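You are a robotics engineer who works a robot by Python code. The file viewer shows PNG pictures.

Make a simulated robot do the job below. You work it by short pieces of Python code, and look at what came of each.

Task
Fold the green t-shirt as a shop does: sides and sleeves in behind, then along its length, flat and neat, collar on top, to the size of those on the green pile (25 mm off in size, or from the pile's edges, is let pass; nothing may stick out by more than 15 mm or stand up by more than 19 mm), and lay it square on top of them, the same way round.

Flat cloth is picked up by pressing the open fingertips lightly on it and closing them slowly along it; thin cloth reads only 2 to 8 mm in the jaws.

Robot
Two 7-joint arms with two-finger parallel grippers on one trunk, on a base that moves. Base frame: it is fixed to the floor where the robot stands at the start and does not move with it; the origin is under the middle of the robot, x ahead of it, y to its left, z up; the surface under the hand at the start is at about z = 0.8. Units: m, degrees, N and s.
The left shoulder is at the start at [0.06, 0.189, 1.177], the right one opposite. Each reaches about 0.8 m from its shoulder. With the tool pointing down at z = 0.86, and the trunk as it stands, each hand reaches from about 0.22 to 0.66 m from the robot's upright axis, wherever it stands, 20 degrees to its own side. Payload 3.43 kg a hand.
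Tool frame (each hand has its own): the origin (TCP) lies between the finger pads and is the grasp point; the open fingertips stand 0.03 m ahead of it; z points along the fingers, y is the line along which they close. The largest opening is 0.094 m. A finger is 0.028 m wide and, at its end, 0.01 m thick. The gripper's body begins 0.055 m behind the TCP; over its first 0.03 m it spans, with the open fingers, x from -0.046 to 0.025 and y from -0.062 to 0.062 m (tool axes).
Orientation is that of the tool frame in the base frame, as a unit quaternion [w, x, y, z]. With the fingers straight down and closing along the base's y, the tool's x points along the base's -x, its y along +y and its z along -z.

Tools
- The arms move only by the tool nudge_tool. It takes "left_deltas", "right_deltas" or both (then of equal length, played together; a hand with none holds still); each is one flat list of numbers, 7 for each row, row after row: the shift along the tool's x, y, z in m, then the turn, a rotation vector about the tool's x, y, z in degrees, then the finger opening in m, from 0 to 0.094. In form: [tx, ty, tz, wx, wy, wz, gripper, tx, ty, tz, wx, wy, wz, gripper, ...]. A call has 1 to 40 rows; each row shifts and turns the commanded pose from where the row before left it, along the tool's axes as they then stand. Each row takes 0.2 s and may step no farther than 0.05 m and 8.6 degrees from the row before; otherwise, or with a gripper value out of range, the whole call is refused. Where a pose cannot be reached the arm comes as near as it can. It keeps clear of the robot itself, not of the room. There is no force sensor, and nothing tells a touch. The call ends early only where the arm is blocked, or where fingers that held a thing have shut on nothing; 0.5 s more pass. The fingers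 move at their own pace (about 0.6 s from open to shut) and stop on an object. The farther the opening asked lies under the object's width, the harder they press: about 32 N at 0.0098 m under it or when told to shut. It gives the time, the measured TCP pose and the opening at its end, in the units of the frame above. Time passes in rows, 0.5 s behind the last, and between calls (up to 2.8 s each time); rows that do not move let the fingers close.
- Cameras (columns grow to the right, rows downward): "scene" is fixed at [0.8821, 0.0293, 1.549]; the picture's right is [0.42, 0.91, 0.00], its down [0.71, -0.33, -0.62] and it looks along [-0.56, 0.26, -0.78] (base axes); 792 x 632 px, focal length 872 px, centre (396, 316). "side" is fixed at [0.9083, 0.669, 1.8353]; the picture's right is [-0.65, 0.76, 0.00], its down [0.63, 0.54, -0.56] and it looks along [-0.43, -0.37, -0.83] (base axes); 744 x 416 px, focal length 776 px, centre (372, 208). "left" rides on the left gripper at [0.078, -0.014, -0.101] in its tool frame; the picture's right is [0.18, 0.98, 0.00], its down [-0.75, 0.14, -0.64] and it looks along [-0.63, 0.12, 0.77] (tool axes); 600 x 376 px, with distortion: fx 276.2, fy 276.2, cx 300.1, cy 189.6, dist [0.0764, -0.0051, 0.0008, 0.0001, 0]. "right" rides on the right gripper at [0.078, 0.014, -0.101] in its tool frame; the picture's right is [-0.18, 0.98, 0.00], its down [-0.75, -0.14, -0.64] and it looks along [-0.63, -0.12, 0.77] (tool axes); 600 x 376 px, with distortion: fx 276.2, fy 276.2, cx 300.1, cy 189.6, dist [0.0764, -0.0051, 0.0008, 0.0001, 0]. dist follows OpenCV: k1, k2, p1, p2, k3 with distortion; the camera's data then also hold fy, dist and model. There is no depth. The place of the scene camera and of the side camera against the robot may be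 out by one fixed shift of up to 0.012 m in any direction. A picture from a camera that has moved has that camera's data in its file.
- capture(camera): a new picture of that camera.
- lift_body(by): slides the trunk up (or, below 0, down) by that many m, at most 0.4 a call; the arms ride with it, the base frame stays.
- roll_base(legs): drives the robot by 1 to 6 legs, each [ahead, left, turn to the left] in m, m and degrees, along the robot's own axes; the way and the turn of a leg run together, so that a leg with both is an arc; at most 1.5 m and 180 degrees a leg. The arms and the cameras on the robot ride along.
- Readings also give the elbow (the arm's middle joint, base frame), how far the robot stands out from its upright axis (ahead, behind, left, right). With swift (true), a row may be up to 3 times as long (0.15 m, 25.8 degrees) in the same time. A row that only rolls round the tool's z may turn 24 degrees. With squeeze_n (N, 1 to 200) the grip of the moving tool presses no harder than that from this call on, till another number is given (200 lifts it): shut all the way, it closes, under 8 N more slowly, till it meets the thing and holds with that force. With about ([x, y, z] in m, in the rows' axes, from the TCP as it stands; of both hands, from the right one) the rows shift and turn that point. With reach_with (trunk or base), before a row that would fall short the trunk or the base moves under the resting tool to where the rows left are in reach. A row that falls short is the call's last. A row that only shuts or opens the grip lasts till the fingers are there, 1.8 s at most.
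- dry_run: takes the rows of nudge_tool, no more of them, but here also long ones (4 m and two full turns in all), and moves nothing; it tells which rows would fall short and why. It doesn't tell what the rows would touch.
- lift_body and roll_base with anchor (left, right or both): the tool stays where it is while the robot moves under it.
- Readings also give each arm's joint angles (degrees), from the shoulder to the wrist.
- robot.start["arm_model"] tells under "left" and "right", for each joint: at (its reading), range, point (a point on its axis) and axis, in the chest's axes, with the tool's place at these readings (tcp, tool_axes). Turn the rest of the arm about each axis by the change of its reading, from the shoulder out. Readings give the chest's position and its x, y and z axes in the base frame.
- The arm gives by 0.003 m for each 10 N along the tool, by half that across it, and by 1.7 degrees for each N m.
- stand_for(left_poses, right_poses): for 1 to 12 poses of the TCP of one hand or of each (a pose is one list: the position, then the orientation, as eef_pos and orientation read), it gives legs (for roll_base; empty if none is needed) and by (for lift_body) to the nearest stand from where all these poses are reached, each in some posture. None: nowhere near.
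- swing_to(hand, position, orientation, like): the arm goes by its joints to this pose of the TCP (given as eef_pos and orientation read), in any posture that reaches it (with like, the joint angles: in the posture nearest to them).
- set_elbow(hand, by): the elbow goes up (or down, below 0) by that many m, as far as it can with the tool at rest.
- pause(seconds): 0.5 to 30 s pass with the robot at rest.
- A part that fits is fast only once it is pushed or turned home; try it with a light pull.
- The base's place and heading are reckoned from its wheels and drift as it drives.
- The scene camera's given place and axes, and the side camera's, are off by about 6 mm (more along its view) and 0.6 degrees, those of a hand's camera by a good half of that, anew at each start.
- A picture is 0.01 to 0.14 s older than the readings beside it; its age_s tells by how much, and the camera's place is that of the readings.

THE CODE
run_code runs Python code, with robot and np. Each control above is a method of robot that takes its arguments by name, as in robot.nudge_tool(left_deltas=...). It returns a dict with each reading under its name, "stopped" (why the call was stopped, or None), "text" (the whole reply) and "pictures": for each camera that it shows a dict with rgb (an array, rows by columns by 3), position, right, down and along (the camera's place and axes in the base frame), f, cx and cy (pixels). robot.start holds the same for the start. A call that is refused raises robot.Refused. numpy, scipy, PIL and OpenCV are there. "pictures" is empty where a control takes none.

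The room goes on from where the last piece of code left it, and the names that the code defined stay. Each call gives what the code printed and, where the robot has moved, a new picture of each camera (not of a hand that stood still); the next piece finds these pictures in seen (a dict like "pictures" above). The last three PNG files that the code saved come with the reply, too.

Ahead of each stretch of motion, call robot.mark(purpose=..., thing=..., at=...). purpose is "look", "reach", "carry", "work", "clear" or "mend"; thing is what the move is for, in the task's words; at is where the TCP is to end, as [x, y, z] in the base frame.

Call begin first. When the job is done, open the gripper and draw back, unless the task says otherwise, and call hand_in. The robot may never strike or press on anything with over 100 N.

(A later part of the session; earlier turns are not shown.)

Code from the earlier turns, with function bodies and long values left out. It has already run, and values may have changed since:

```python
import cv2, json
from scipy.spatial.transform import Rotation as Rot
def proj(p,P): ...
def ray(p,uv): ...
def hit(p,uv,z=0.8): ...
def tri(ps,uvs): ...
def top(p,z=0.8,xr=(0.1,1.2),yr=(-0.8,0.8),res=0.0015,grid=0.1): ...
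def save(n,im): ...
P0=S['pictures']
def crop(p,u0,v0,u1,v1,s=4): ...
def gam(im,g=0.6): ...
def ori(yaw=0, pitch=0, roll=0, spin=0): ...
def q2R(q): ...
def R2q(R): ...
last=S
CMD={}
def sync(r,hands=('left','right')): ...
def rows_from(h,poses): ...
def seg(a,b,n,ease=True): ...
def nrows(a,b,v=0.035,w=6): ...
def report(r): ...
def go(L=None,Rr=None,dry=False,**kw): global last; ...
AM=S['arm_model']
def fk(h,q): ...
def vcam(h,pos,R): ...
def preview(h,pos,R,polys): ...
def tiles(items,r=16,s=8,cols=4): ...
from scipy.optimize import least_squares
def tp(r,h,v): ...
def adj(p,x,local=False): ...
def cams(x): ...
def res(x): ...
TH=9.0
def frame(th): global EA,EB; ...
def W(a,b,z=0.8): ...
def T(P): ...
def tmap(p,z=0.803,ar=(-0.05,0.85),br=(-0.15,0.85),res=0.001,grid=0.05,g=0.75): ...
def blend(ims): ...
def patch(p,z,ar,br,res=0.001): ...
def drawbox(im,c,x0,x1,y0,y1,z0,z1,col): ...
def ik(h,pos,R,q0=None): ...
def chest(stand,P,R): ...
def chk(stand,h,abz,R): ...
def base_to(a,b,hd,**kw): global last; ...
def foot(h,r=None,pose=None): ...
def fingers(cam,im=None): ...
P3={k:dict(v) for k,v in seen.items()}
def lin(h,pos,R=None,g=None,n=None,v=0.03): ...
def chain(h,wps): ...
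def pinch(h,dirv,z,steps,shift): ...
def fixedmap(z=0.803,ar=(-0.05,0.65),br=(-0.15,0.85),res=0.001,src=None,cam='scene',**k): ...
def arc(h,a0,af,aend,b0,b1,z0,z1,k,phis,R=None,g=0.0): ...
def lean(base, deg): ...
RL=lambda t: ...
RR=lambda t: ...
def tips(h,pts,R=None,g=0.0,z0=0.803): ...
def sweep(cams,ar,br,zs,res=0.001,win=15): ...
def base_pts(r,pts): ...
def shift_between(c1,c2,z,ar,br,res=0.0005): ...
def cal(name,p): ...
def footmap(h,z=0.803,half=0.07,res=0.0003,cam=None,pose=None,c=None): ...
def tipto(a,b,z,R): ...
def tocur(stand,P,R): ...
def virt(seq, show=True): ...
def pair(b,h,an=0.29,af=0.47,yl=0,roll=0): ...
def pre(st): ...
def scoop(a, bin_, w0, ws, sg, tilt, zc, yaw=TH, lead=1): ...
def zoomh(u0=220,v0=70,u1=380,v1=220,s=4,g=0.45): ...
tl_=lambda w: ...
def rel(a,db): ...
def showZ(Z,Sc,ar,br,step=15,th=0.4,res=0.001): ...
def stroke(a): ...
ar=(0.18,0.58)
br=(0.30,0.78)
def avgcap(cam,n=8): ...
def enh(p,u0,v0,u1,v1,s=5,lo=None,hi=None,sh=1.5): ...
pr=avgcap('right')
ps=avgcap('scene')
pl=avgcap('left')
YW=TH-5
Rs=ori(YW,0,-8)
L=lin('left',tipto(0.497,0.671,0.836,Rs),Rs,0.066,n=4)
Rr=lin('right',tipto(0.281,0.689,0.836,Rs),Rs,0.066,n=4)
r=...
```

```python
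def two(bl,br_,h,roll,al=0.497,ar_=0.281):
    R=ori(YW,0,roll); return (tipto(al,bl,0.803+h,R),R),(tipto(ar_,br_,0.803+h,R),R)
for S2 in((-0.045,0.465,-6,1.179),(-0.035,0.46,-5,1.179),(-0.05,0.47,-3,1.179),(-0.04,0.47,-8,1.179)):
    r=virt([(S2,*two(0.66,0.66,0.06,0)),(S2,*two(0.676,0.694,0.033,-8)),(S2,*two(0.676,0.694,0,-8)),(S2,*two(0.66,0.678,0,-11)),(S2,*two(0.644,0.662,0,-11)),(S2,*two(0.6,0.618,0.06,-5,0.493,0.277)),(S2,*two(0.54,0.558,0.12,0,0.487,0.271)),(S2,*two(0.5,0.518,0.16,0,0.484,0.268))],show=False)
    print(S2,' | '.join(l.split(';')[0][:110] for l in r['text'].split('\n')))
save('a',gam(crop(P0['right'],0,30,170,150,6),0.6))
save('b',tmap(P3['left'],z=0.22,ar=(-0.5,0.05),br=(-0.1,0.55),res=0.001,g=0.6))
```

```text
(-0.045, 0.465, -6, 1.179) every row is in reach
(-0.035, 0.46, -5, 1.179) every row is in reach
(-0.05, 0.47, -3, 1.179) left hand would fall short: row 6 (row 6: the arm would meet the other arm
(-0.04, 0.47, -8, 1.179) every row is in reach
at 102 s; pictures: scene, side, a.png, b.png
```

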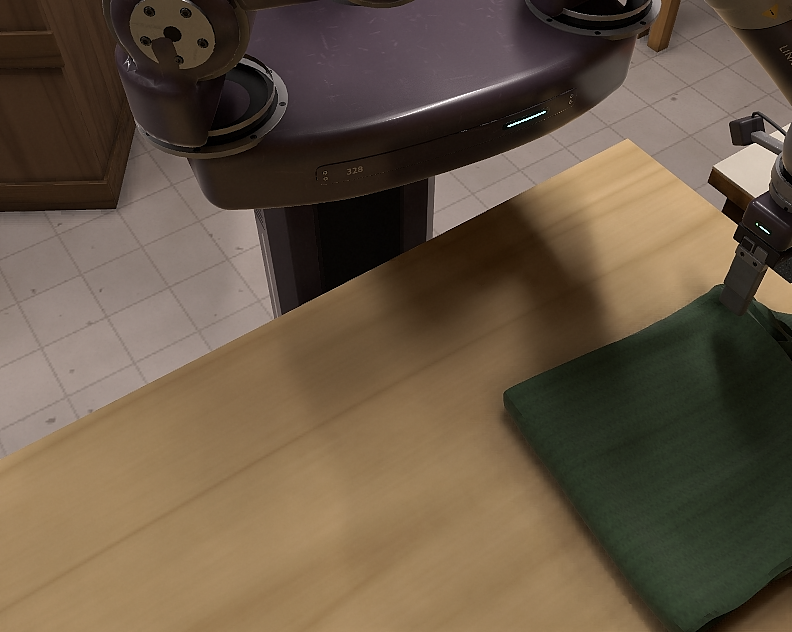

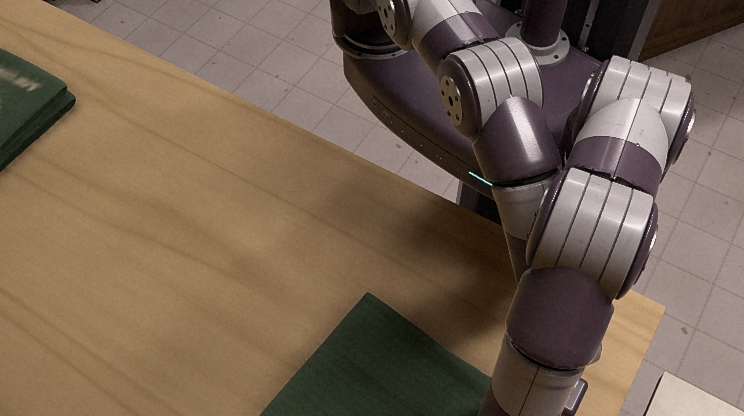

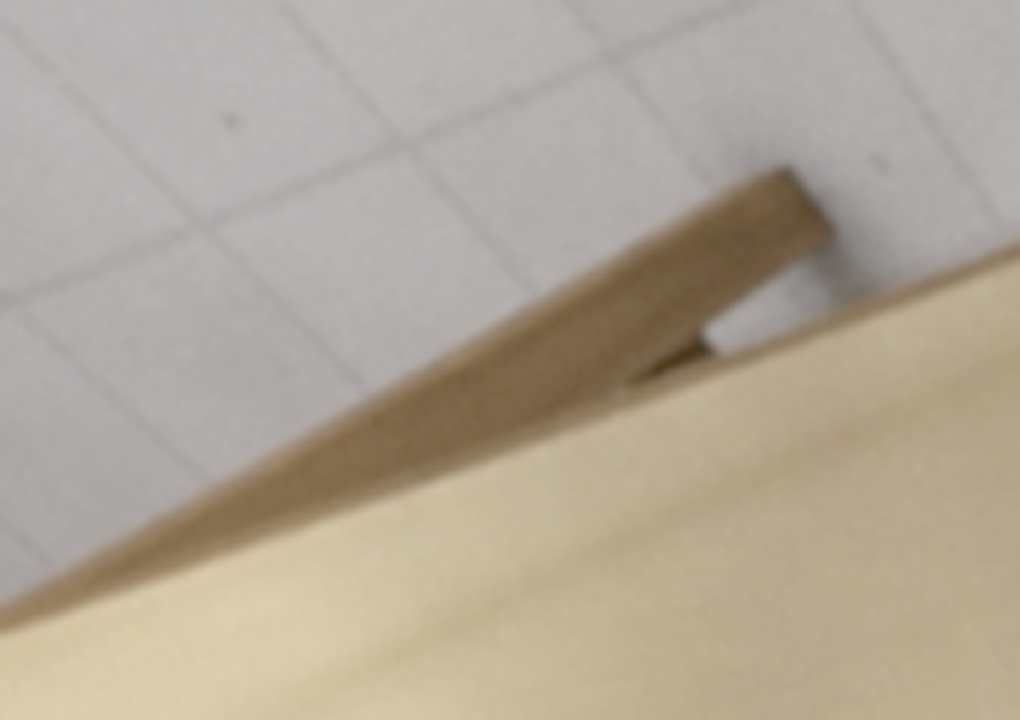

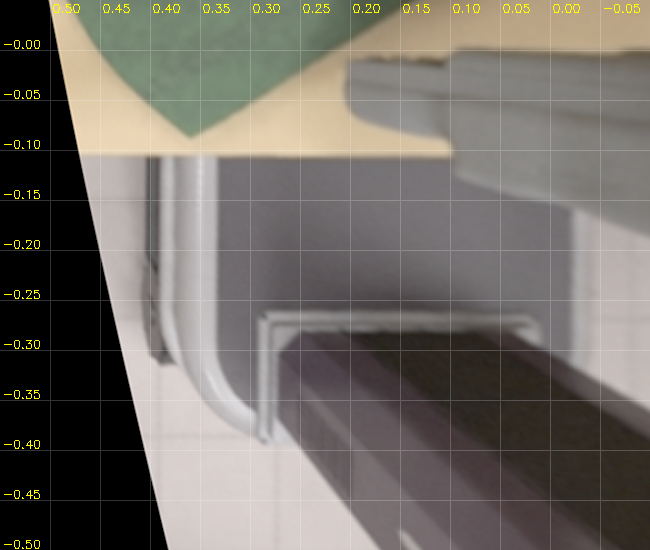

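```python
robot.mark(purpose='reach',thing='shoulders and hem of the folded green t-shirt',at=list(map(float,W(0.497,0.675,0.834))))
r=base_to(-0.04,0.47,-7,anchor='both')
L=lin('left',tipto(0.497,0.671,0.838,Rs),Rs,0.066,n=4); Rr=lin('right',tipto(0.281,0.689,0.838,Rs),Rs,0.066,n=4)
r=go(L+[(tipto(0.497,0.671,0.803,Rs),Rs,0.066)],Rr+[(tipto(0.281,0.689,0.803,Rs),Rs,0.066)],dry=True)
if 'every row' in r['text']: r=go(L,Rr)
```

```text
t 103.3 stopped None base [0.2376, 0.3469, 1.8] chest [0.2386, 0.3537, 1.179]
  left [0.7039 0.6341 0.885 ] err mm [0. 0. 0.] ang 0.0 w 0.0658 j [10.5, 45.3, 21.9, 87.3, 0.4, 25.2, -3.9]
  right [0.5272 0.605  0.8848] err mm [0. 0. 0.] ang 0.0 w 0.0661 j [-61.2, 60.6, 7.5, 74.2, -0.1, 37.5, 54.1]
stand [-0.0399  0.466   0.    ] -7.2
every row is in reach
t 104.6 stopped stopped in row 3 (left hand): the arm was blocked (arm near the other arm); the commanded pose is now the measured one base [0.2376, 0.3467, 1.8] chest [0.2387, 0.3536, 1.1757]
  left [0.7101 0.634  0.8823] err mm [-25.4  -3.5  14.6] ang 7.5 w 0.0658 j [11.1, 44.5, 24.9, 83.2, 3.6, 27.3, -8.1]
  right [0.5256 0.6077 0.8823] err mm [  6.2 -13.8  14.6] ang 7.8 w 0.0661 j [-61.9, 63.2, 3.9, 74.2, -1.3, 39.9, 56.5]
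time: 104.6
left_eef_pos: [0.7101, 0.634, 0.8823]
left_orientation: [0.002, -0.071, 0.997, -0.015]
left_width: 0.0658
left_joint angles: [11.1, 44.5, 24.9, 83.2, 3.6, 27.3, -8.1]
left_elbow: [0.5559, 0.6038, 1.3131]
right_eef_pos: [0.5256, 0.6077, 0.8823]
right_orientation: [0.0, -0.072, 0.997, -0.013]
right_width: 0.0661
right_joint angles: [-61.9, 63.2, 3.9, 74.2, -1.3, 39.9, 56.5]
right_elbow: [0.4373, 0.4361, 1.2781]
left joints allow a turn about the tool's z of: [160.0, -50.0]
right joints allow a turn about the tool's z of: [110.0, -220.0]
trunk travel left (down, up): [-0.748, 0.242]
robot x, y, heading: [0.2376, 0.3467, 1.8]
stands out: [0.53, 0.26, 0.32, 0.28]
chest position: [0.2387, 0.3536, 1.1757]
chest axes: [[0.9995, 0.0324, -0.0012], [-0.0324, 0.9995, -0.001], [0.0011, 0.001, 1.0]]
stopped in row 3 (left hand): the arm was blocked (arm near the other arm); the commanded pose is now the measured one
at 105 s; pictures: scene, left, side
```

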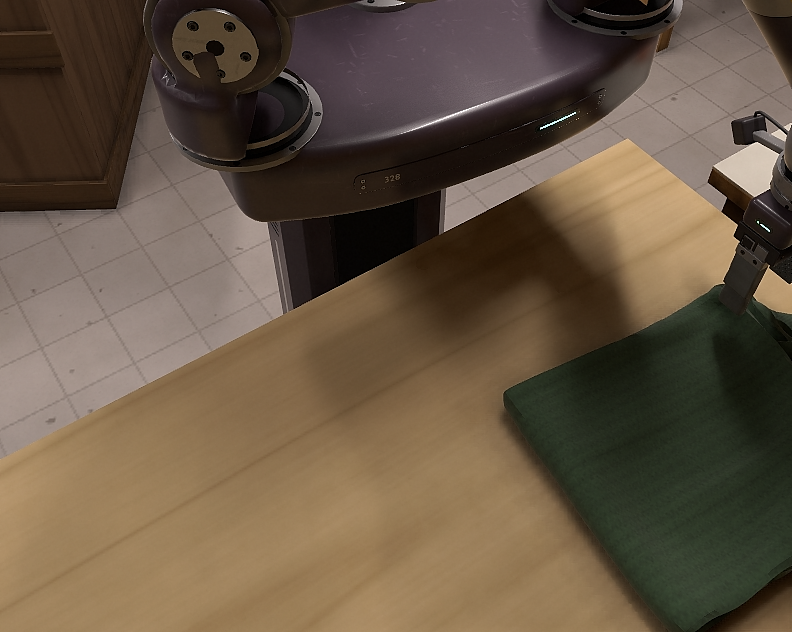

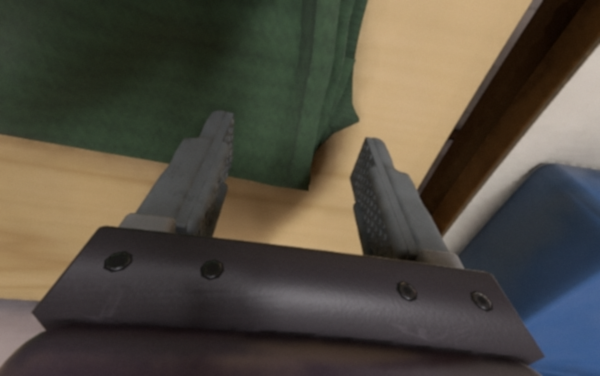

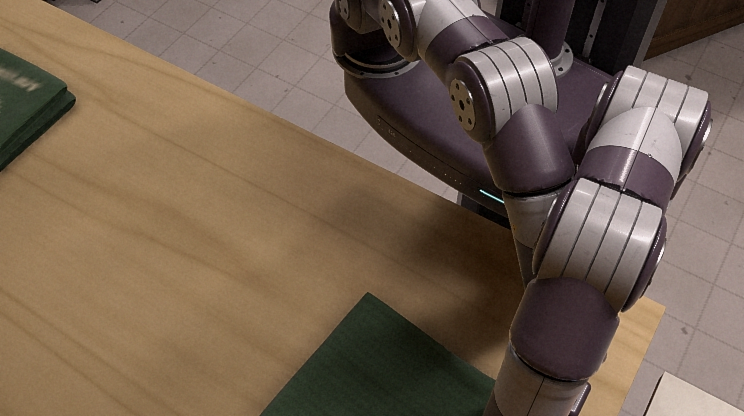

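```python
P15={k:dict(v) for k,v in seen.items()}
save('a',np.vstack([np.hstack([footmap('left',z=0.803),footmap('right',z=0.803)]),np.hstack([footmap('left',z=0.816),footmap('right',z=0.816)])]))
pr=avgcap('right',4); save('b',enh(pr,220,25,390,240,4))
```

```text
at 105 s; pictures: a.png, b.png
```

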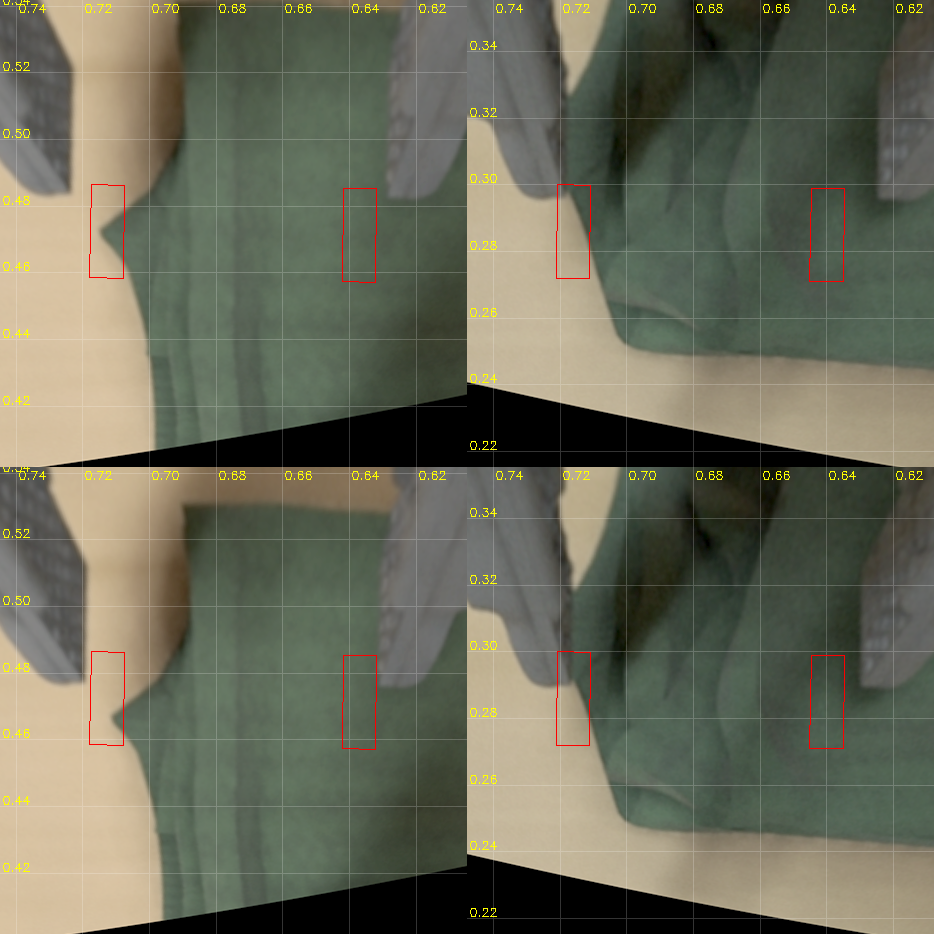

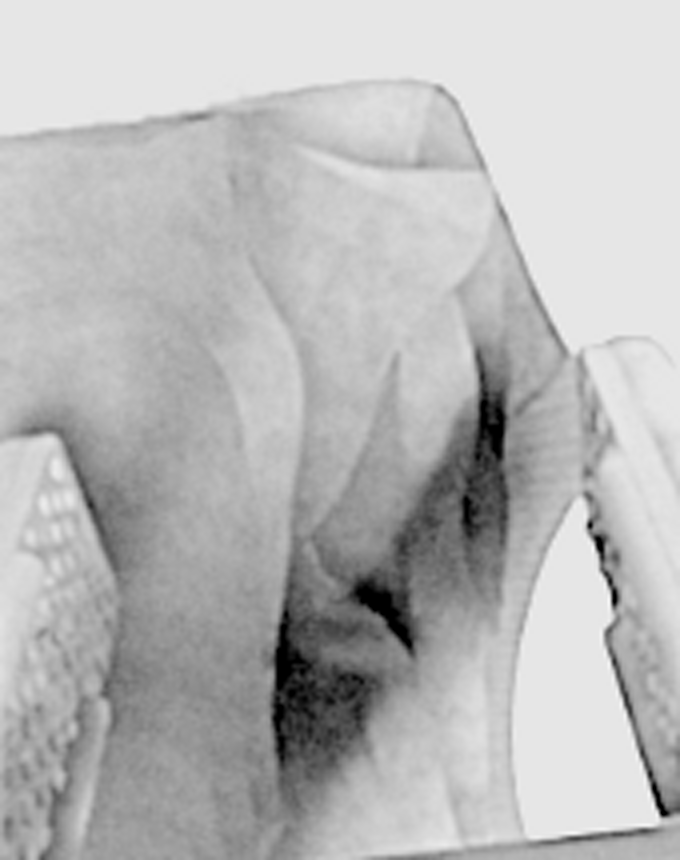

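```python
sync(last)
def segd(p0,p1,q0,q1,n=12):
    t=np.linspace(0,1,n)[:,None]; A=p0+(p1-p0)*t; B=q0+(q1-q0)*t
    return np.linalg.norm(A[:,None]-B[None],axis=2).min()
def links(h,q):
    p,M,pts=fk(h,q); cam=p+M@np.array([0.085,0,-0.105])
    return {'base':(pts[0],pts[1]),'u1':(pts[1],pts[2]),'u2':(pts[2],pts[3]),'fore':(pts[3],pts[5]),'hand':(pts[5],p-M[:,2]*0.06),'cam':(cam,cam)}
RAD={'base':.065,'u1':.06,'u2':.06,'fore':.05,'hand':.045,'cam':.025}
def clear(ql,qr):
    A=links('left',ql);B=links('right',qr)
    d=sorted((segd(*A[i],*B[j])-RAD[i]-RAD[j],i,j) for i in A for j in B)
    return [(round(x*1000),i,j) for x,i,j in d[:3]]
for nm,ql,qr in(('A',[-6.8,42,8.5,86.7,0,42.6,16.8],[-47.4,32,13.4,100.5,0,34,37.7]),('B',[9.7,55.1,16.4,83.7,0,24.6,.3],[-59.6,63.4,11,71.3,0,34.1,50.1]),('C',[16.1,47.2,20.4,84.8,0,27.6,-6.2],[-62.9,67.8,3.2,64.1,0,45,53.1]),('D',[10.5,45.3,21.9,87.3,0,25.2,-3.9],[-61.2,60.6,7.5,74.2,0,37.5,54.1]),('now',last['left_joint angles'],last['right_joint angles'])):
    print(nm,clear(ql,qr))
def ik3(h,pos,R,j3,q0=None):
    m=AM[h]; lo,hi=np.array(m['range']).T; Rm=R.as_matrix()
    az=np.degrees(np.arctan2(pos[1]-m['point'][0][1],pos[0]-m['point'][0][0]))*(1 if h=='left' else -1)
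    q=np.clip(q0 if q0 is not None else [az,50,j3,80,0,30,-az],lo+.1,hi-.1)
    def f(q):
        p,M,_=fk(h,q); return np.r_[(p-pos)*1000,Rot.from_matrix(M.T@Rm).as_rotvec(degrees=True)*3,0.05*(q[2]-j3)]
    s=least_squares(f,q,bounds=(lo,hi),max_nfev=40); return s.x,np.linalg.norm(s.fun[:6])
for S2 in((-0.04,0.466,-7.2,1.176),(-0.04,0.49,-11,1.176),(-0.05,0.49,-13,1.176),(-0.04,0.49,-11,1.23),(-0.04,0.49,-11,1.14)):
    print(S2)
    for args in((0.671,0.689,0,-8),(0.644,0.662,0,-11),(0.54,0.558,0.12,0,0.487,0.271)):
        l,r_=two(*args)
        for j3l in (20,-10):
            ql,el=ik3('left',*chest(S2,*l),j3l); qr,er=ik3('right',*chest(S2,*r_),8)
            print('  ',args[:4],j3l,'j6 %.0f %.0f'%(ql[5],qr[5]),'err %.0f %.0f'%(el,er),clear(ql,qr))
```

```text
A [(22, 'u2', 'fore'), (25, 'fore', 'fore'), (31, 'fore', 'hand')]
B [(13, 'u2', 'fore'), (16, 'u1', 'fore'), (20, 'u1', 'u2')]
C [(11, 'u1', 'fore'), (13, 'u2', 'fore'), (19, 'u1', 'u2')]
D [(9, 'u2', 'fore'), (12, 'u1', 'fore'), (21, 'u1', 'u2')]
now [(8, 'u2', 'fore'), (10, 'u1', 'fore'), (18, 'u1', 'u2')]
(-0.04, 0.466, -7.2, 1.176)
   (0.671, 0.689, 0, -8) 20 j6 32 54 err 0 0 [(10, 'u1', 'u2'), (11, 'u1', 'fore'), (20, 'u2', 'fore')]
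   (0.671, 0.689, 0, -8) -10 j6 29 54 err 0 0 [(-9, 'u1', 'fore'), (-6, 'u2', 'fore'), (4, 'u1', 'u2')]
   (0.644, 0.662, 0, -11) 20 j6 33 53 err 0 0 [(8, 'u1', 'u2'), (9, 'u1', 'fore'), (15, 'u2', 'fore')]
   (0.644, 0.662, 0, -11) -10 j6 30 53 err 0 0 [(-11, 'u1', 'fore'), (-10, 'u2', 'fore'), (4, 'u1', 'u2')]
   (0.54, 0.558, 0.12, 0) 20 j6 39 28 err 0 0 [(5, 'u2', 'fore'), (34, 'u1', 'fore'), (35, 'fore', 'fore')]
   (0.54, 0.558, 0.12, 0) -10 j6 37 28 err 0 0 [(-5, 'u2', 'fore'), (10, 'u1', 'fore'), (44, 'fore', 'fore')]
(-0.04, 0.49, -11, 1.176)
   (0.671, 0.689, 0, -8) 20 j6 29 50 err 0 0 [(4, 'u1', 'fore'), (6, 'u1', 'u2'), (17, 'u2', 'fore')]
   (0.671, 0.689, 0, -8) -10 j6 26 50 err 0 0 [(-13, 'u1', 'fore'), (-7, 'u2', 'fore'), (3, 'u1', 'u2')]
   (0.644, 0.662, 0, -11) 20 j6 30 50 err 0 0 [(4, 'u1', 'fore'), (6, 'u1', 'u2'), (13, 'u2', 'fore')]
   (0.644, 0.662, 0, -11) -10 j6 27 50 err 0 0 [(-14, 'u1', 'fore'), (-10, 'u2', 'fore'), (4, 'u1', 'u2')]
   (0.54, 0.558, 0.12, 0) 20 j6 38 27 err 0 0 [(11, 'u2', 'fore'), (37, 'u1', 'fore'), (43, 'fore', 'fore')]
   (0.54, 0.558, 0.12, 0) -10 j6 36 27 err 0 0 [(1, 'u2', 'fore'), (13, 'u1', 'fore'), (51, 'fore', 'fore')]
(-0.05, 0.49, -13, 1.176)
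   (0.671, 0.689, 0, -8) 20 j6 30 53 err 0 0 [(8, 'u1', 'fore'), (8, 'u1', 'u2'), (24, 'u2', 'fore')]
   (0.671, 0.689, 0, -8) -10 j6 27 53 err 0 0 [(-9, 'u1', 'fore'), (-2, 'u2', 'fore'), (5, 'u1', 'u2')]
   (0.644, 0.662, 0, -11) 20 j6 31 53 err 0 0 [(7, 'u1', 'fore'), (8, 'u1', 'u2'), (18, 'u2', 'fore')]
   (0.644, 0.662, 0, -11) -10 j6 28 53 err 0 0 [(-10, 'u1', 'fore'), (-6, 'u2', 'fore'), (6, 'u1', 'u2')]
   (0.54, 0.558, 0.12, 0) 20 j6 39 29 err 0 0 [(12, 'u2', 'fore'), (35, 'u1', 'fore'), (44, 'fore', 'fore')]
   (0.54, 0.558, 0.12, 0) -10 j6 36 29 err 0 0 [(1, 'u2', 'fore'), (12, 'u1', 'fore'), (52, 'fore', 'fore')]
(-0.04, 0.49, -11, 1.23)
   (0.671, 0.689, 0, -8) 20 j6 27 50 err 0 0 [(15, 'u1', 'u2'), (23, 'u1', 'fore'), (32, 'base', 'u2')]
   (0.671, 0.689, 0, -8) -10 j6 24 50 err 0 0 [(7, 'u1', 'fore'), (8, 'u1', 'u2'), (14, 'u2', 'fore')]
   (0.644, 0.662, 0, -11) 20 j6 28 49 err 0 0 [(12, 'u1', 'u2'), (19, 'u1', 'fore'), (26, 'u2', 'u2')]
   (0.644, 0.662, 0, -11) -10 j6 25 49 err 0 0 [(4, 'u1', 'fore'), (5, 'u1', 'u2'), (8, 'u2', 'fore')]
   (0.54, 0.558, 0.12, 0) 20 j6 32 20 err 0 0 [(7, 'u2', 'fore'), (28, 'u1', 'fore'), (37, 'u2', 'u2')]
   (0.54, 0.558, 0.12, 0) -10 j6 30 20 err 0 0 [(-2, 'u2', 'fore'), (8, 'u1', 'fore'), (45, 'u2', 'u2')]
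(-0.04, 0.49, -11, 1.14)
   (0.671, 0.689, 0, -8) 20 j6 31 52 err 0 0 [(-3, 'u1', 'fore'), (6, 'u2', 'fore'), (7, 'u1', 'u2')]
   (0.671, 0.689, 0, -8) -10 j6 29 52 err 0 0 [(-22, 'u1', 'fore'), (-19, 'u2', 'fore'), (8, 'u1', 'u2')]
   (0.644, 0.662, 0, -11) 20 j6 32 51 err 0 0 [(-2, 'u1', 'fore'), (4, 'u2', 'fore'), (9, 'u1', 'u2')]
   (0.644, 0.662, 0, -11) -10 j6 30 51 err 0 0 [(-22, 'u1', 'fore'), (-20, 'u2', 'fore'), (11, 'u1', 'u2')]
   (0.54, 0.558, 0.12, 0) 20 j6 43 32 err 0 0 [(12, 'u2', 'fore'), (36, 'fore', 'fore'), (42, 'u1', 'fore')]
   (0.54, 0.558, 0.12, 0) -10 j6 40 32 err 0 0 [(1, 'u2', 'fore'), (16, 'u1', 'fore'), (40, 'u2', 'hand')]
at 105 s; pictures: none, as the robot has not moved
```

```python
for zc in(1.22,1.26,1.30):
    S2=(-0.04,0.466,-7.2,zc); print(S2)
    for args in((0.671,0.689,0,-8),(0.644,0.662,0,-11),(0.62,0.638,0.06,-3,0.495,0.279)):
        l,r_=two(*args)
        for j3l,j3r in ((25,5),(45,5),(45,-12),(45,25)):
            ql,el=ik3('left',*chest(S2,*l),j3l); qr,er=ik3('right',*chest(S2,*r_),j3r)
            print('  ',args[:4],j3l,j3r,'j6 %.0f %.0f'%(ql[5],qr[5]),'err %.0f %.0f'%(el,er),'elb z %.3f %.3f'%(fk('left',ql)[2][3,2]+zc,fk('right',qr)[2][3,2]+zc),clear(ql,qr)[:2])
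```

```text
(-0.04, 0.466, -7.2, 1.22)
   (0.671, 0.689, 0, -8) 25 5 j6 31 54 err 0 0 elb z 1.257 1.197 [(20, 'u1', 'u2'), (28, 'u1', 'fore')]
   (0.671, 0.689, 0, -8) 45 5 j6 37 54 err 0 0 elb z 1.240 1.197 [(26, 'u1', 'u2'), (36, 'u1', 'fore')]
   (0.671, 0.689, 0, -8) 45 -12 j6 37 52 err 0 0 elb z 1.240 1.203 [(22, 'u1', 'u2'), (32, 'u1', 'fore')]
   (0.671, 0.689, 0, -8) 45 25 j6 37 55 err 0 0 elb z 1.240 1.192 [(30, 'u1', 'u2'), (40, 'base', 'u2')]
   (0.644, 0.662, 0, -11) 25 5 j6 32 52 err 0 0 elb z 1.255 1.211 [(15, 'u1', 'u2'), (23, 'u1', 'fore')]
   (0.644, 0.662, 0, -11) 45 5 j6 37 52 err 0 0 elb z 1.239 1.211 [(21, 'u1', 'u2'), (31, 'u1', 'fore')]
   (0.644, 0.662, 0, -11) 45 -12 j6 37 51 err 0 0 elb z 1.239 1.215 [(18, 'u1', 'u2'), (28, 'u1', 'fore')]
   (0.644, 0.662, 0, -11) 45 25 j6 37 55 err 0 0 elb z 1.239 1.200 [(31, 'u1', 'u2'), (40, 'u1', 'fore')]
   (0.62, 0.638, 0.06, -3) 25 5 j6 30 34 err 0 0 elb z 1.315 1.310 [(0, 'u2', 'fore'), (5, 'u1', 'fore')]
   (0.62, 0.638, 0.06, -3) 45 5 j6 35 34 err 0 0 elb z 1.299 1.310 [(2, 'u2', 'fore'), (8, 'u2', 'u2')]
   (0.62, 0.638, 0.06, -3) 45 -12 j6 35 33 err 0 0 elb z 1.299 1.313 [(-1, 'u2', 'fore'), (5, 'u2', 'u2')]
   (0.62, 0.638, 0.06, -3) 45 25 j6 35 37 err 0 0 elb z 1.299 1.301 [(12, 'u2', 'fore'), (19, 'u2', 'u2')]
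(-0.04, 0.466, -7.2, 1.26)
   (0.671, 0.689, 0, -8) 25 5 j6 31 55 err 0 0 elb z 1.258 1.192 [(40, 'base', 'u2'), (41, 'u1', 'u2')]
   (0.671, 0.689, 0, -8) 45 5 j6 37 55 err 0 0 elb z 1.240 1.192 [(40, 'base', 'u2'), (46, 'u1', 'u2')]
   (0.671, 0.689, 0, -8) 45 -12 j6 37 54 err 0 0 elb z 1.240 1.194 [(39, 'base', 'u2'), (43, 'u1', 'u2')]
   (0.671, 0.689, 0, -8) 45 25 j6 37 55 err 0 0 elb z 1.240 1.191 [(40, 'base', 'u2'), (46, 'u1', 'u2')]
   (0.644, 0.662, 0, -11) 25 5 j6 32 53 err 0 0 elb z 1.257 1.206 [(33, 'u1', 'u2'), (43, 'u1', 'fore')]
   (0.644, 0.662, 0, -11) 45 5 j6 37 53 err 0 0 elb z 1.238 1.206 [(39, 'u1', 'u2'), (45, 'base', 'u2')]
   (0.644, 0.662, 0, -11) 45 -12 j6 37 52 err 0 0 elb z 1.238 1.211 [(34, 'u1', 'u2'), (44, 'u2', 'fore')]
   (0.644, 0.662, 0, -11) 45 25 j6 37 55 err 0 0 elb z 1.238 1.200 [(45, 'u1', 'u2'), (46, 'base', 'u2')]
   (0.62, 0.638, 0.06, -3) 25 5 j6 28 32 err 0 0 elb z 1.321 1.316 [(3, 'u2', 'u2'), (3, 'u1', 'u2')]
   (0.62, 0.638, 0.06, -3) 45 5 j6 33 32 err 0 0 elb z 1.306 1.316 [(5, 'u2', 'u2'), (7, 'u2', 'fore')]
   (0.62, 0.638, 0.06, -3) 45 -12 j6 33 31 err 0 0 elb z 1.306 1.319 [(2, 'u2', 'u2'), (4, 'u2', 'fore')]
   (0.62, 0.638, 0.06, -3) 45 25 j6 33 35 err 0 0 elb z 1.306 1.307 [(18, 'u2', 'u2'), (18, 'u2', 'fore')]
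(-0.04, 0.466, -7.2, 1.3)
   (0.671, 0.689, 0, -8) 25 5 j6 31 55 err 0 5 elb z 1.256 1.187 [(43, 'base', 'u2'), (51, 'base', 'fore')]
   (0.671, 0.689, 0, -8) 45 5 j6 39 55 err 0 5 elb z 1.233 1.187 [(43, 'base', 'u2'), (51, 'base', 'fore')]
   (0.671, 0.689, 0, -8) 45 -12 j6 39 55 err 0 5 elb z 1.233 1.187 [(43, 'base', 'u2'), (51, 'base', 'fore')]
   (0.671, 0.689, 0, -8) 45 25 j6 39 55 err 0 5 elb z 1.233 1.187 [(43, 'base', 'u2'), (51, 'base', 'fore')]
   (0.644, 0.662, 0, -11) 25 5 j6 32 55 err 0 2 elb z 1.254 1.199 [(46, 'base', 'u2'), (55, 'base', 'fore')]
   (0.644, 0.662, 0, -11) 45 5 j6 40 55 err 0 2 elb z 1.231 1.199 [(46, 'u2', 'fore'), (46, 'base', 'u2')]
   (0.644, 0.662, 0, -11) 45 -12 j6 40 55 err 0 1 elb z 1.231 1.199 [(46, 'u2', 'fore'), (46, 'base', 'u2')]
   (0.644, 0.662, 0, -11) 45 25 j6 40 55 err 0 2 elb z 1.231 1.199 [(46, 'u2', 'fore'), (46, 'base', 'u2')]
   (0.62, 0.638, 0.06, -3) 25 5 j6 27 31 err 0 0 elb z 1.325 1.320 [(4, 'u1', 'u2'), (5, 'u2', 'u2')]
   (0.62, 0.638, 0.06, -3) 45 5 j6 32 31 err 0 0 elb z 1.309 1.320 [(8, 'u2', 'u2'), (11, 'u1', 'u2')]
   (0.62, 0.638, 0.06, -3) 45 -12 j6 32 30 err 0 0 elb z 1.309 1.322 [(4, 'u2', 'u2'), (8, 'u1', 'u2')]
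   (0.62, 0.638, 0.06, -3) 45 25 j6 32 34 err 0 0 elb z 1.309 1.310 [(22, 'u1', 'u2'), (22, 'u2', 'u2')]
at 105 s; pictures: none, as the robot has not moved
```

```python
def cl_at(zc,l,r_,j3l,j3r,st=(-0.04,0.466,-7.2)):
    S2=(*st,zc); ql,el=ik3('left',*chest(S2,*l),j3l); qr,er=ik3('right',*chest(S2,*r_),j3r)
    return clear(ql,qr)[0],round(el),round(er),round(qr[5])
cl=(CMD['left'][0],CMD['left'][1]); cr=(CMD['right'][0],CMD['right'][1])
for zc in(1.176,1.2,1.24):
    print(zc,[cl_at(zc,cl,cr,a,b) for a,b in((25,4),(45,4),(25,25))])
tl,tr=two(0.671,0.689,0.028,-8)
for zc in(1.176,1.2,1.24):
    print(zc,'right first',cl_at(zc,cl,tr,25,4),'left first',cl_at(zc,tl,cr,25,4),'both',cl_at(zc,tl,tr,25,4))
```

```text
1.176 [((9, 'u2', 'fore'), 0, 0, 42), ((15, 'u2', 'fore'), 0, 0, 42), ((18, 'u1', 'fore'), 0, 0, 45)]
1.2 [((13, 'u1', 'fore'), 0, 0, 40), ((19, 'u2', 'fore'), 0, 0, 40), ((21, 'u1', 'fore'), 0, 0, 44)]
1.24 [((13, 'u1', 'u2'), 0, 0, 38), ((19, 'u1', 'u2'), 0, 0, 38), ((24, 'u1', 'u2'), 0, 0, 42)]
1.176 right first ((9, 'u1', 'u2'), 0, 0, 54) left first ((2, 'u2', 'fore'), 0, 0, 42) both ((6, 'u1', 'fore'), 0, 0, 54)
1.2 right first ((11, 'u1', 'u2'), 0, 0, 53) left first ((6, 'u2', 'fore'), 0, 0, 40) both ((9, 'u1', 'u2'), 0, 0, 53)
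1.24 right first ((20, 'u1', 'u2'), 0, 0, 53) left first ((13, 'u1', 'fore'), 0, 0, 38) both ((17, 'u1', 'u2'), 0, 0, 53)
at 105 s; pictures: none, as the robot has not moved
```

```python
def lift(by,**kw):
    global last
    r=robot.lift_body(by=float(by),**kw); last=r; sync(r); report(r); print('clear',clear(r['left_joint angles'],r['right_joint angles'])); return r
r=lift(0.066,anchor='both')
if not r['stopped']:
    L=lin('left',tipto(0.498,0.672,0.832,Rs),Rs,0.066,n=5); Rr=lin('right',tipto(0.280,0.688,0.832,Rs),Rs,0.066,n=5)
    r=go(L+[(tipto(0.498,0.672,0.803,Rs),Rs,0.066)],Rr+[(tipto(0.280,0.688,0.803,Rs),Rs,0.066)],dry=True)
    if 'every row' in r['text']:
        r=go(L,Rr); print('clear',clear(r['left_joint angles'],r['right_joint angles']))
```

```text
t 106.3 stopped None base [0.2376, 0.3468, 1.8] chest [0.2392, 0.3545, 1.2386]
  left [0.7098 0.6353 0.8809] err mm [0. 0. 0.] ang 0.0 w 0.0658 j [11.2, 55.3, 23.8, 78.7, 4.3, 22.2, -9.0]
  right [0.5257 0.6086 0.8812] err mm [0. 0. 0.] ang 0.0 w 0.0661 j [-61.9, 74.0, 1.3, 69.9, -1.4, 36.1, 56.7]
clear [(10, 'u1', 'u2'), (13, 'u2', 'u2'), (14, 'u1', 'fore')]
every row is in reach
t 107.8 stopped None base [0.2376, 0.3468, 1.8] chest [0.2394, 0.3548, 1.2386]
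  left [0.7362 0.6382 0.8622] err mm [-0.1 -0.5  0.5] ang 0.3 w 0.0658 j [13.6, 63.2, 20.9, 68.8, 16.2, 29.5, -25.9]
  right [0.5184 0.62   0.8619] err mm [-0.1 -0.4  0.2] ang 0.1 w 0.0661 j [-64.4, 83.9, -2.6, 57.2, -4.9, 48.7, 65.7]
clear [(7, 'u1', 'u2'), (13, 'u1', 'fore'), (18, 'u2', 'u2')]
at 108 s; pictures: scene, right, left, side
```

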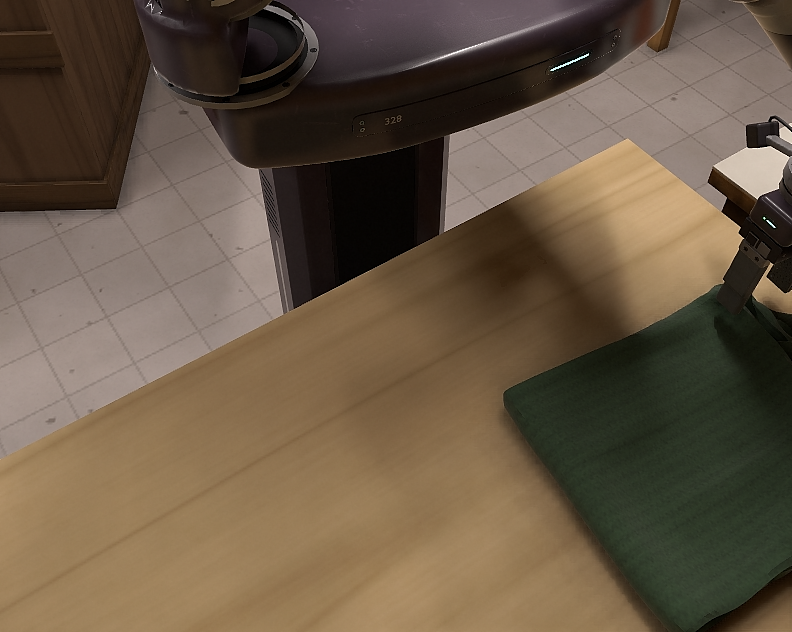

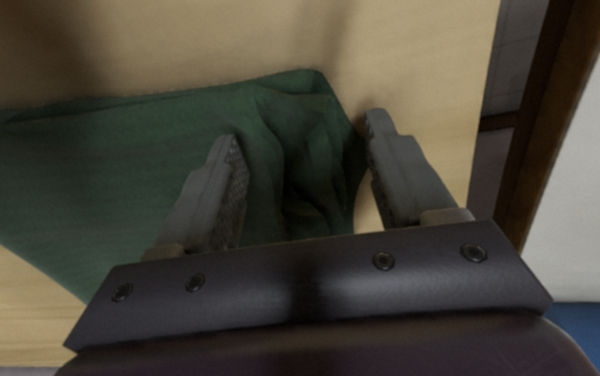

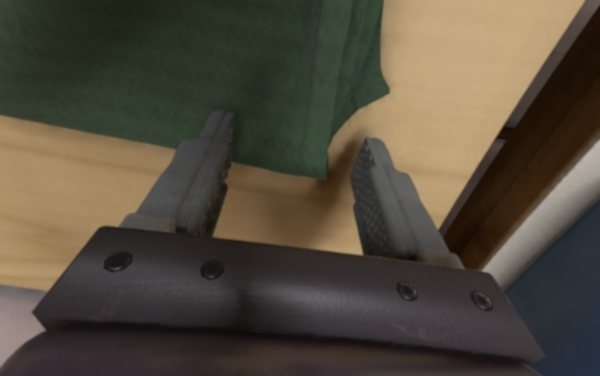

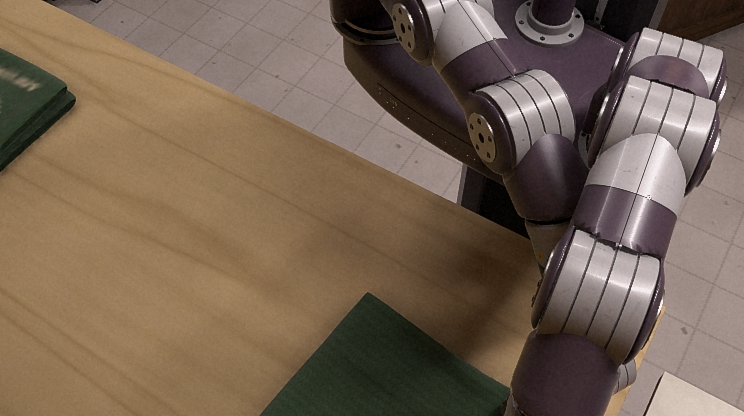

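```python
P16={k:dict(v) for k,v in seen.items()}
save('a',np.vstack([np.hstack([footmap('left',z=0.803),footmap('right',z=0.803)]),np.hstack([footmap('left',z=0.816),footmap('right',z=0.816)])]))
pr=avgcap('right',4); save('b',enh(pr,200,45,390,240,4))
```

```text
at 108 s; pictures: a.png, b.png
```

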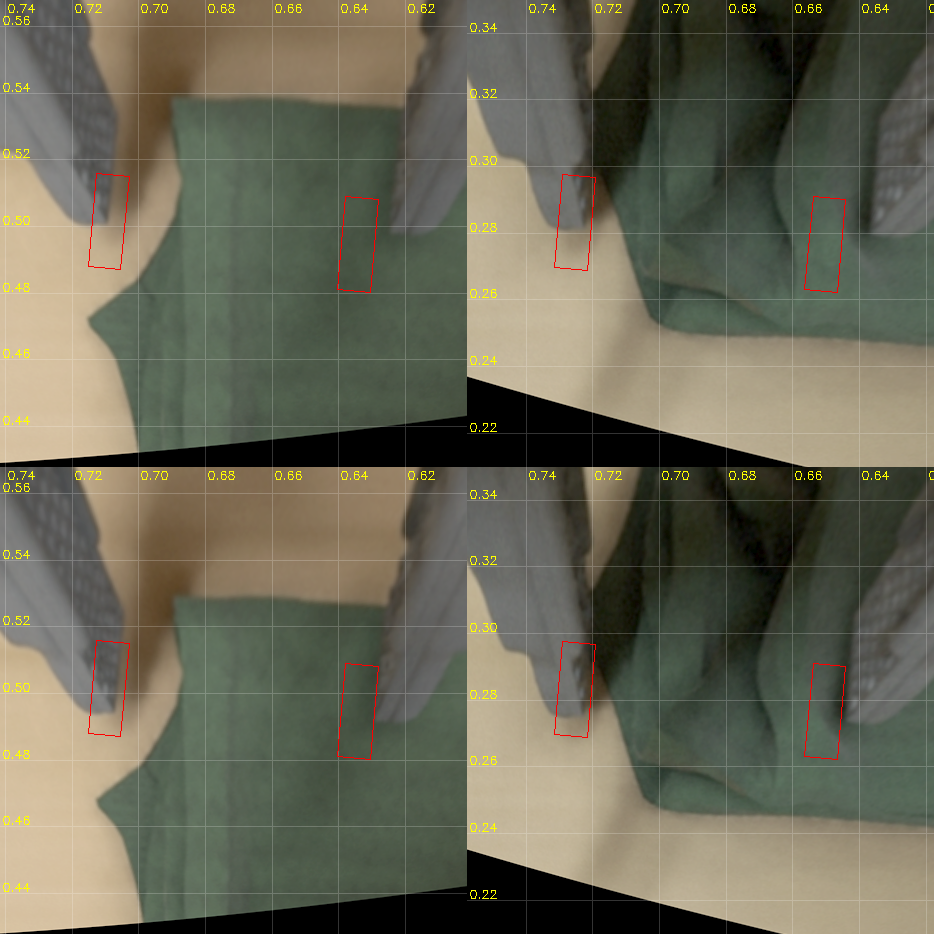

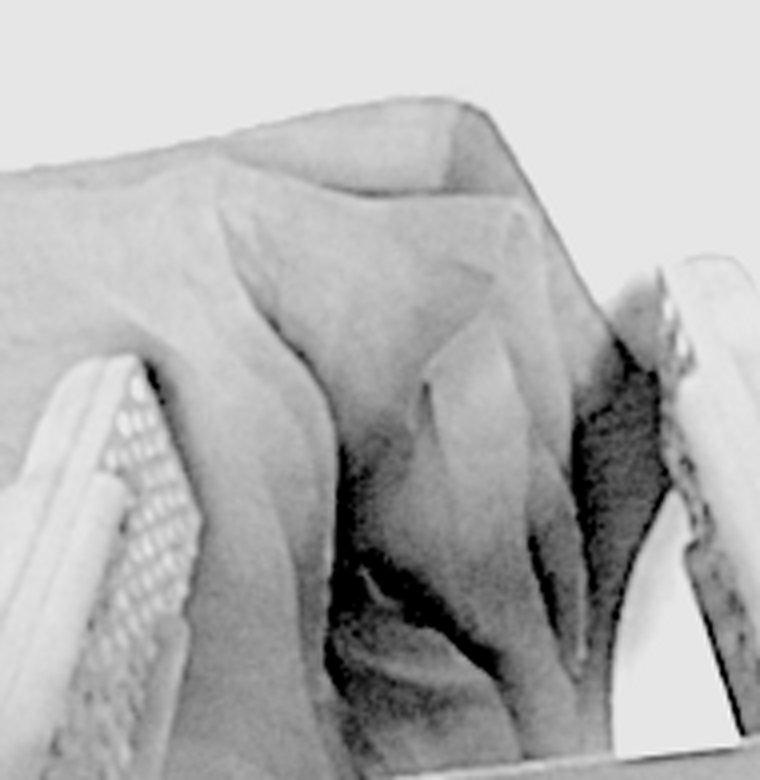

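```python
def pose2(a,b,z,roll): R=ori(YW,0,roll); return tipto(a,b,z,R),R
seqs=[((0.498,0.679,0.835,-8),(0.281,0.712,0.842,-2)),((0.498,0.679,0.82,-9),(0.281,0.714,0.818,-5)),((0.498,0.678,0.804,-9),(0.280,0.697,0.804,-9)),((0.498,0.66,0.804,-11),(0.280,0.68,0.804,-11))]
for st in((-0.04,0.466,-7.2),(-0.035,0.485,-8),(-0.03,0.49,-10),(-0.03,0.48,-6)):
    print(st,[cl_at(1.2386,pose2(*l),pose2(*r_),22,0,st) for l,r_ in seqs])
    r=virt([((*st,1.2386),pose2(*l),pose2(*r_)) for l,r_ in seqs])
```

```text
(-0.04, 0.466, -7.2) [((10, 'u1', 'u2'), 0, 0, 46), ((25, 'u1', 'u2'), 0, 0, 55), ((26, 'u1', 'u2'), 0, 3, 55), ((23, 'u1', 'u2'), 0, 2, 55)]
every row is in reach
(-0.035, 0.485, -8) [((5, 'u1', 'u2'), 0, 0, 41), ((12, 'u1', 'u2'), 0, 0, 48), ((18, 'u1', 'u2'), 0, 0, 52), ((15, 'u1', 'u2'), 0, 0, 51)]
every row is in reach
(-0.03, 0.49, -10) [((1, 'u1', 'u2'), 0, 0, 41), ((7, 'u1', 'u2'), 0, 0, 47), ((13, 'u1', 'u2'), 0, 0, 51), ((10, 'u1', 'u2'), 0, 0, 50)]
every row is in reach
(-0.03, 0.48, -6) [((3, 'u1', 'u2'), 0, 0, 40), ((10, 'u1', 'u2'), 0, 0, 47), ((16, 'u1', 'u2'), 0, 0, 51), ((13, 'u1', 'u2'), 0, 0, 50)]
every row is in reach
at 108 s; pictures: scene, side
```

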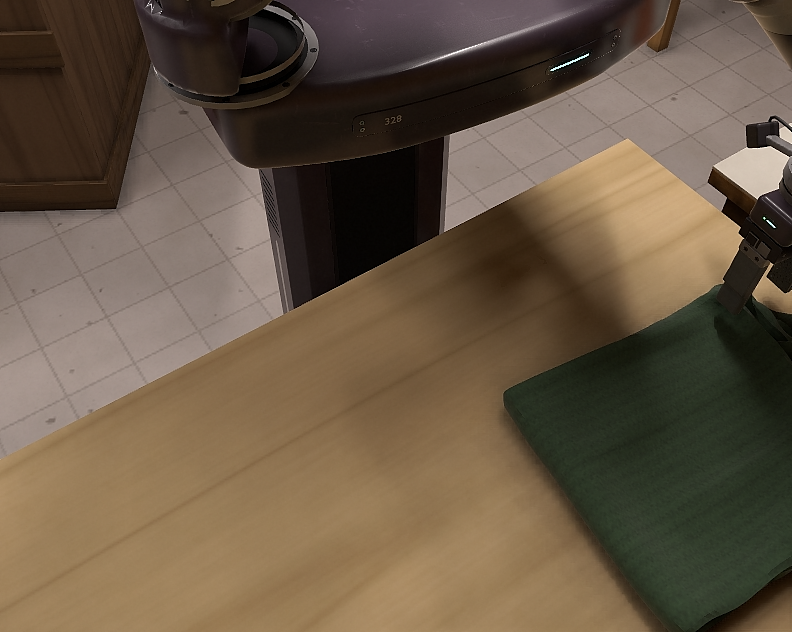

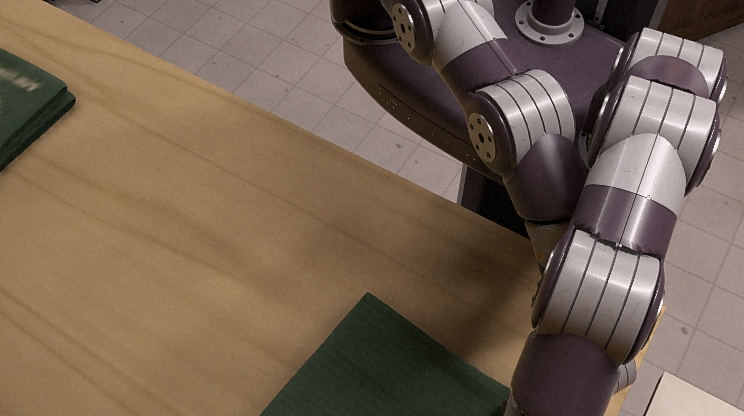

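```python
def P2_(a,b,z,roll,w): p,R=pose2(a,b,z,roll); return (p,R,w)
Rr=[P2_(0.280,0.692,0.839,-6,0.06),P2_(0.280,0.702,0.842,-4,0.05),P2_(0.280,0.711,0.839,-3,0.046),P2_(0.280,0.712,0.830,-4,0.046),P2_(0.280,0.706,0.825,-6,0.046)]
L=[P2_(0.498,0.674,0.832,-8,0.06),P2_(0.498,0.676,0.831,-8,0.055),P2_(0.498,0.678,0.829,-8,0.051),P2_(0.498,0.678,0.827,-8,0.051),P2_(0.498,0.678,0.825,-8,0.051)]
r=go(L,Rr,dry=True)
if 'every row' in r['text']:
    r=go(L,Rr); print('clear',clear(r['left_joint angles'],r['right_joint angles']))
    if r['stopped']: sync(r)
```

```text
every row is in reach
t 109.2 stopped None base [0.2376, 0.3468, 1.8] chest [0.2394, 0.3547, 1.2386]
  left [0.7357 0.6438 0.8556] err mm [ 0.3 -0.8  0.9] ang 0.3 w 0.051 j [14.1, 64.5, 20.8, 67.8, 15.7, 29.1, -26.2]
  right [0.516  0.6366 0.8552] err mm [ 0.2 -0.5  0.4] ang 0.2 w 0.0458 j [-65.0, 86.7, -3.4, 53.0, -3.7, 48.7, 65.5]
clear [(9, 'u1', 'u2'), (16, 'u1', 'fore'), (24, 'u2', 'u2')]
at 109 s; pictures: scene, right, left, side
```

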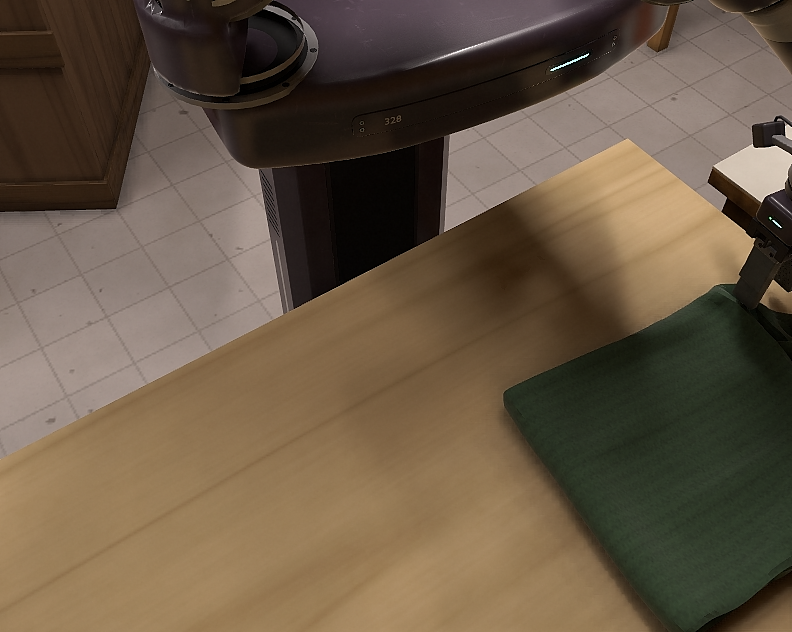

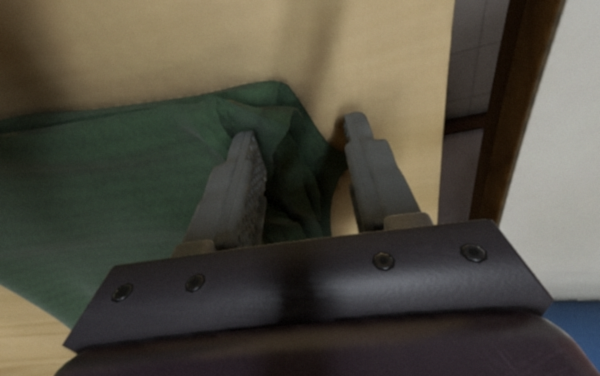

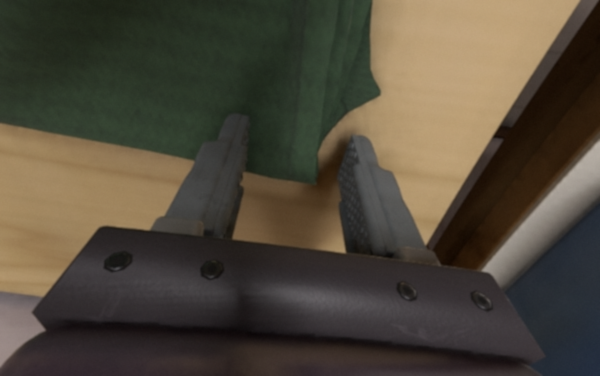

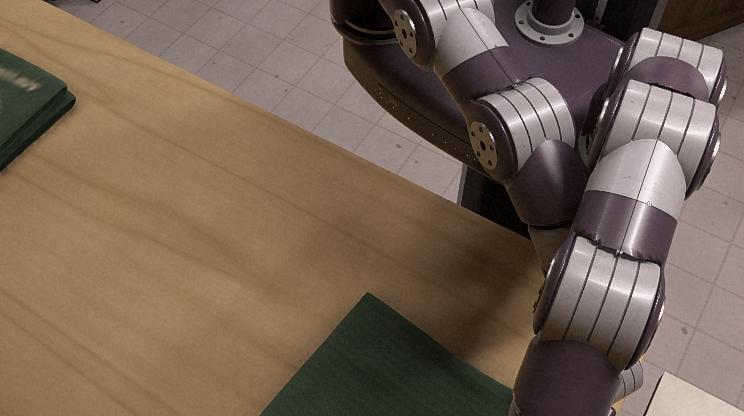

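```python
pr=avgcap('right',4); seen['right']=pr; save('b',enh(pr,200,45,390,240,4))
seen['left']=avgcap('left',2)
save('a',np.hstack([footmap('left',z=0.812),footmap('right',z=0.816)]))
save('c',gam(crop(seen['scene'],680,250,792,380,6),0.45))
```

```text
at 109 s; pictures: b.png, a.png, c.png
```

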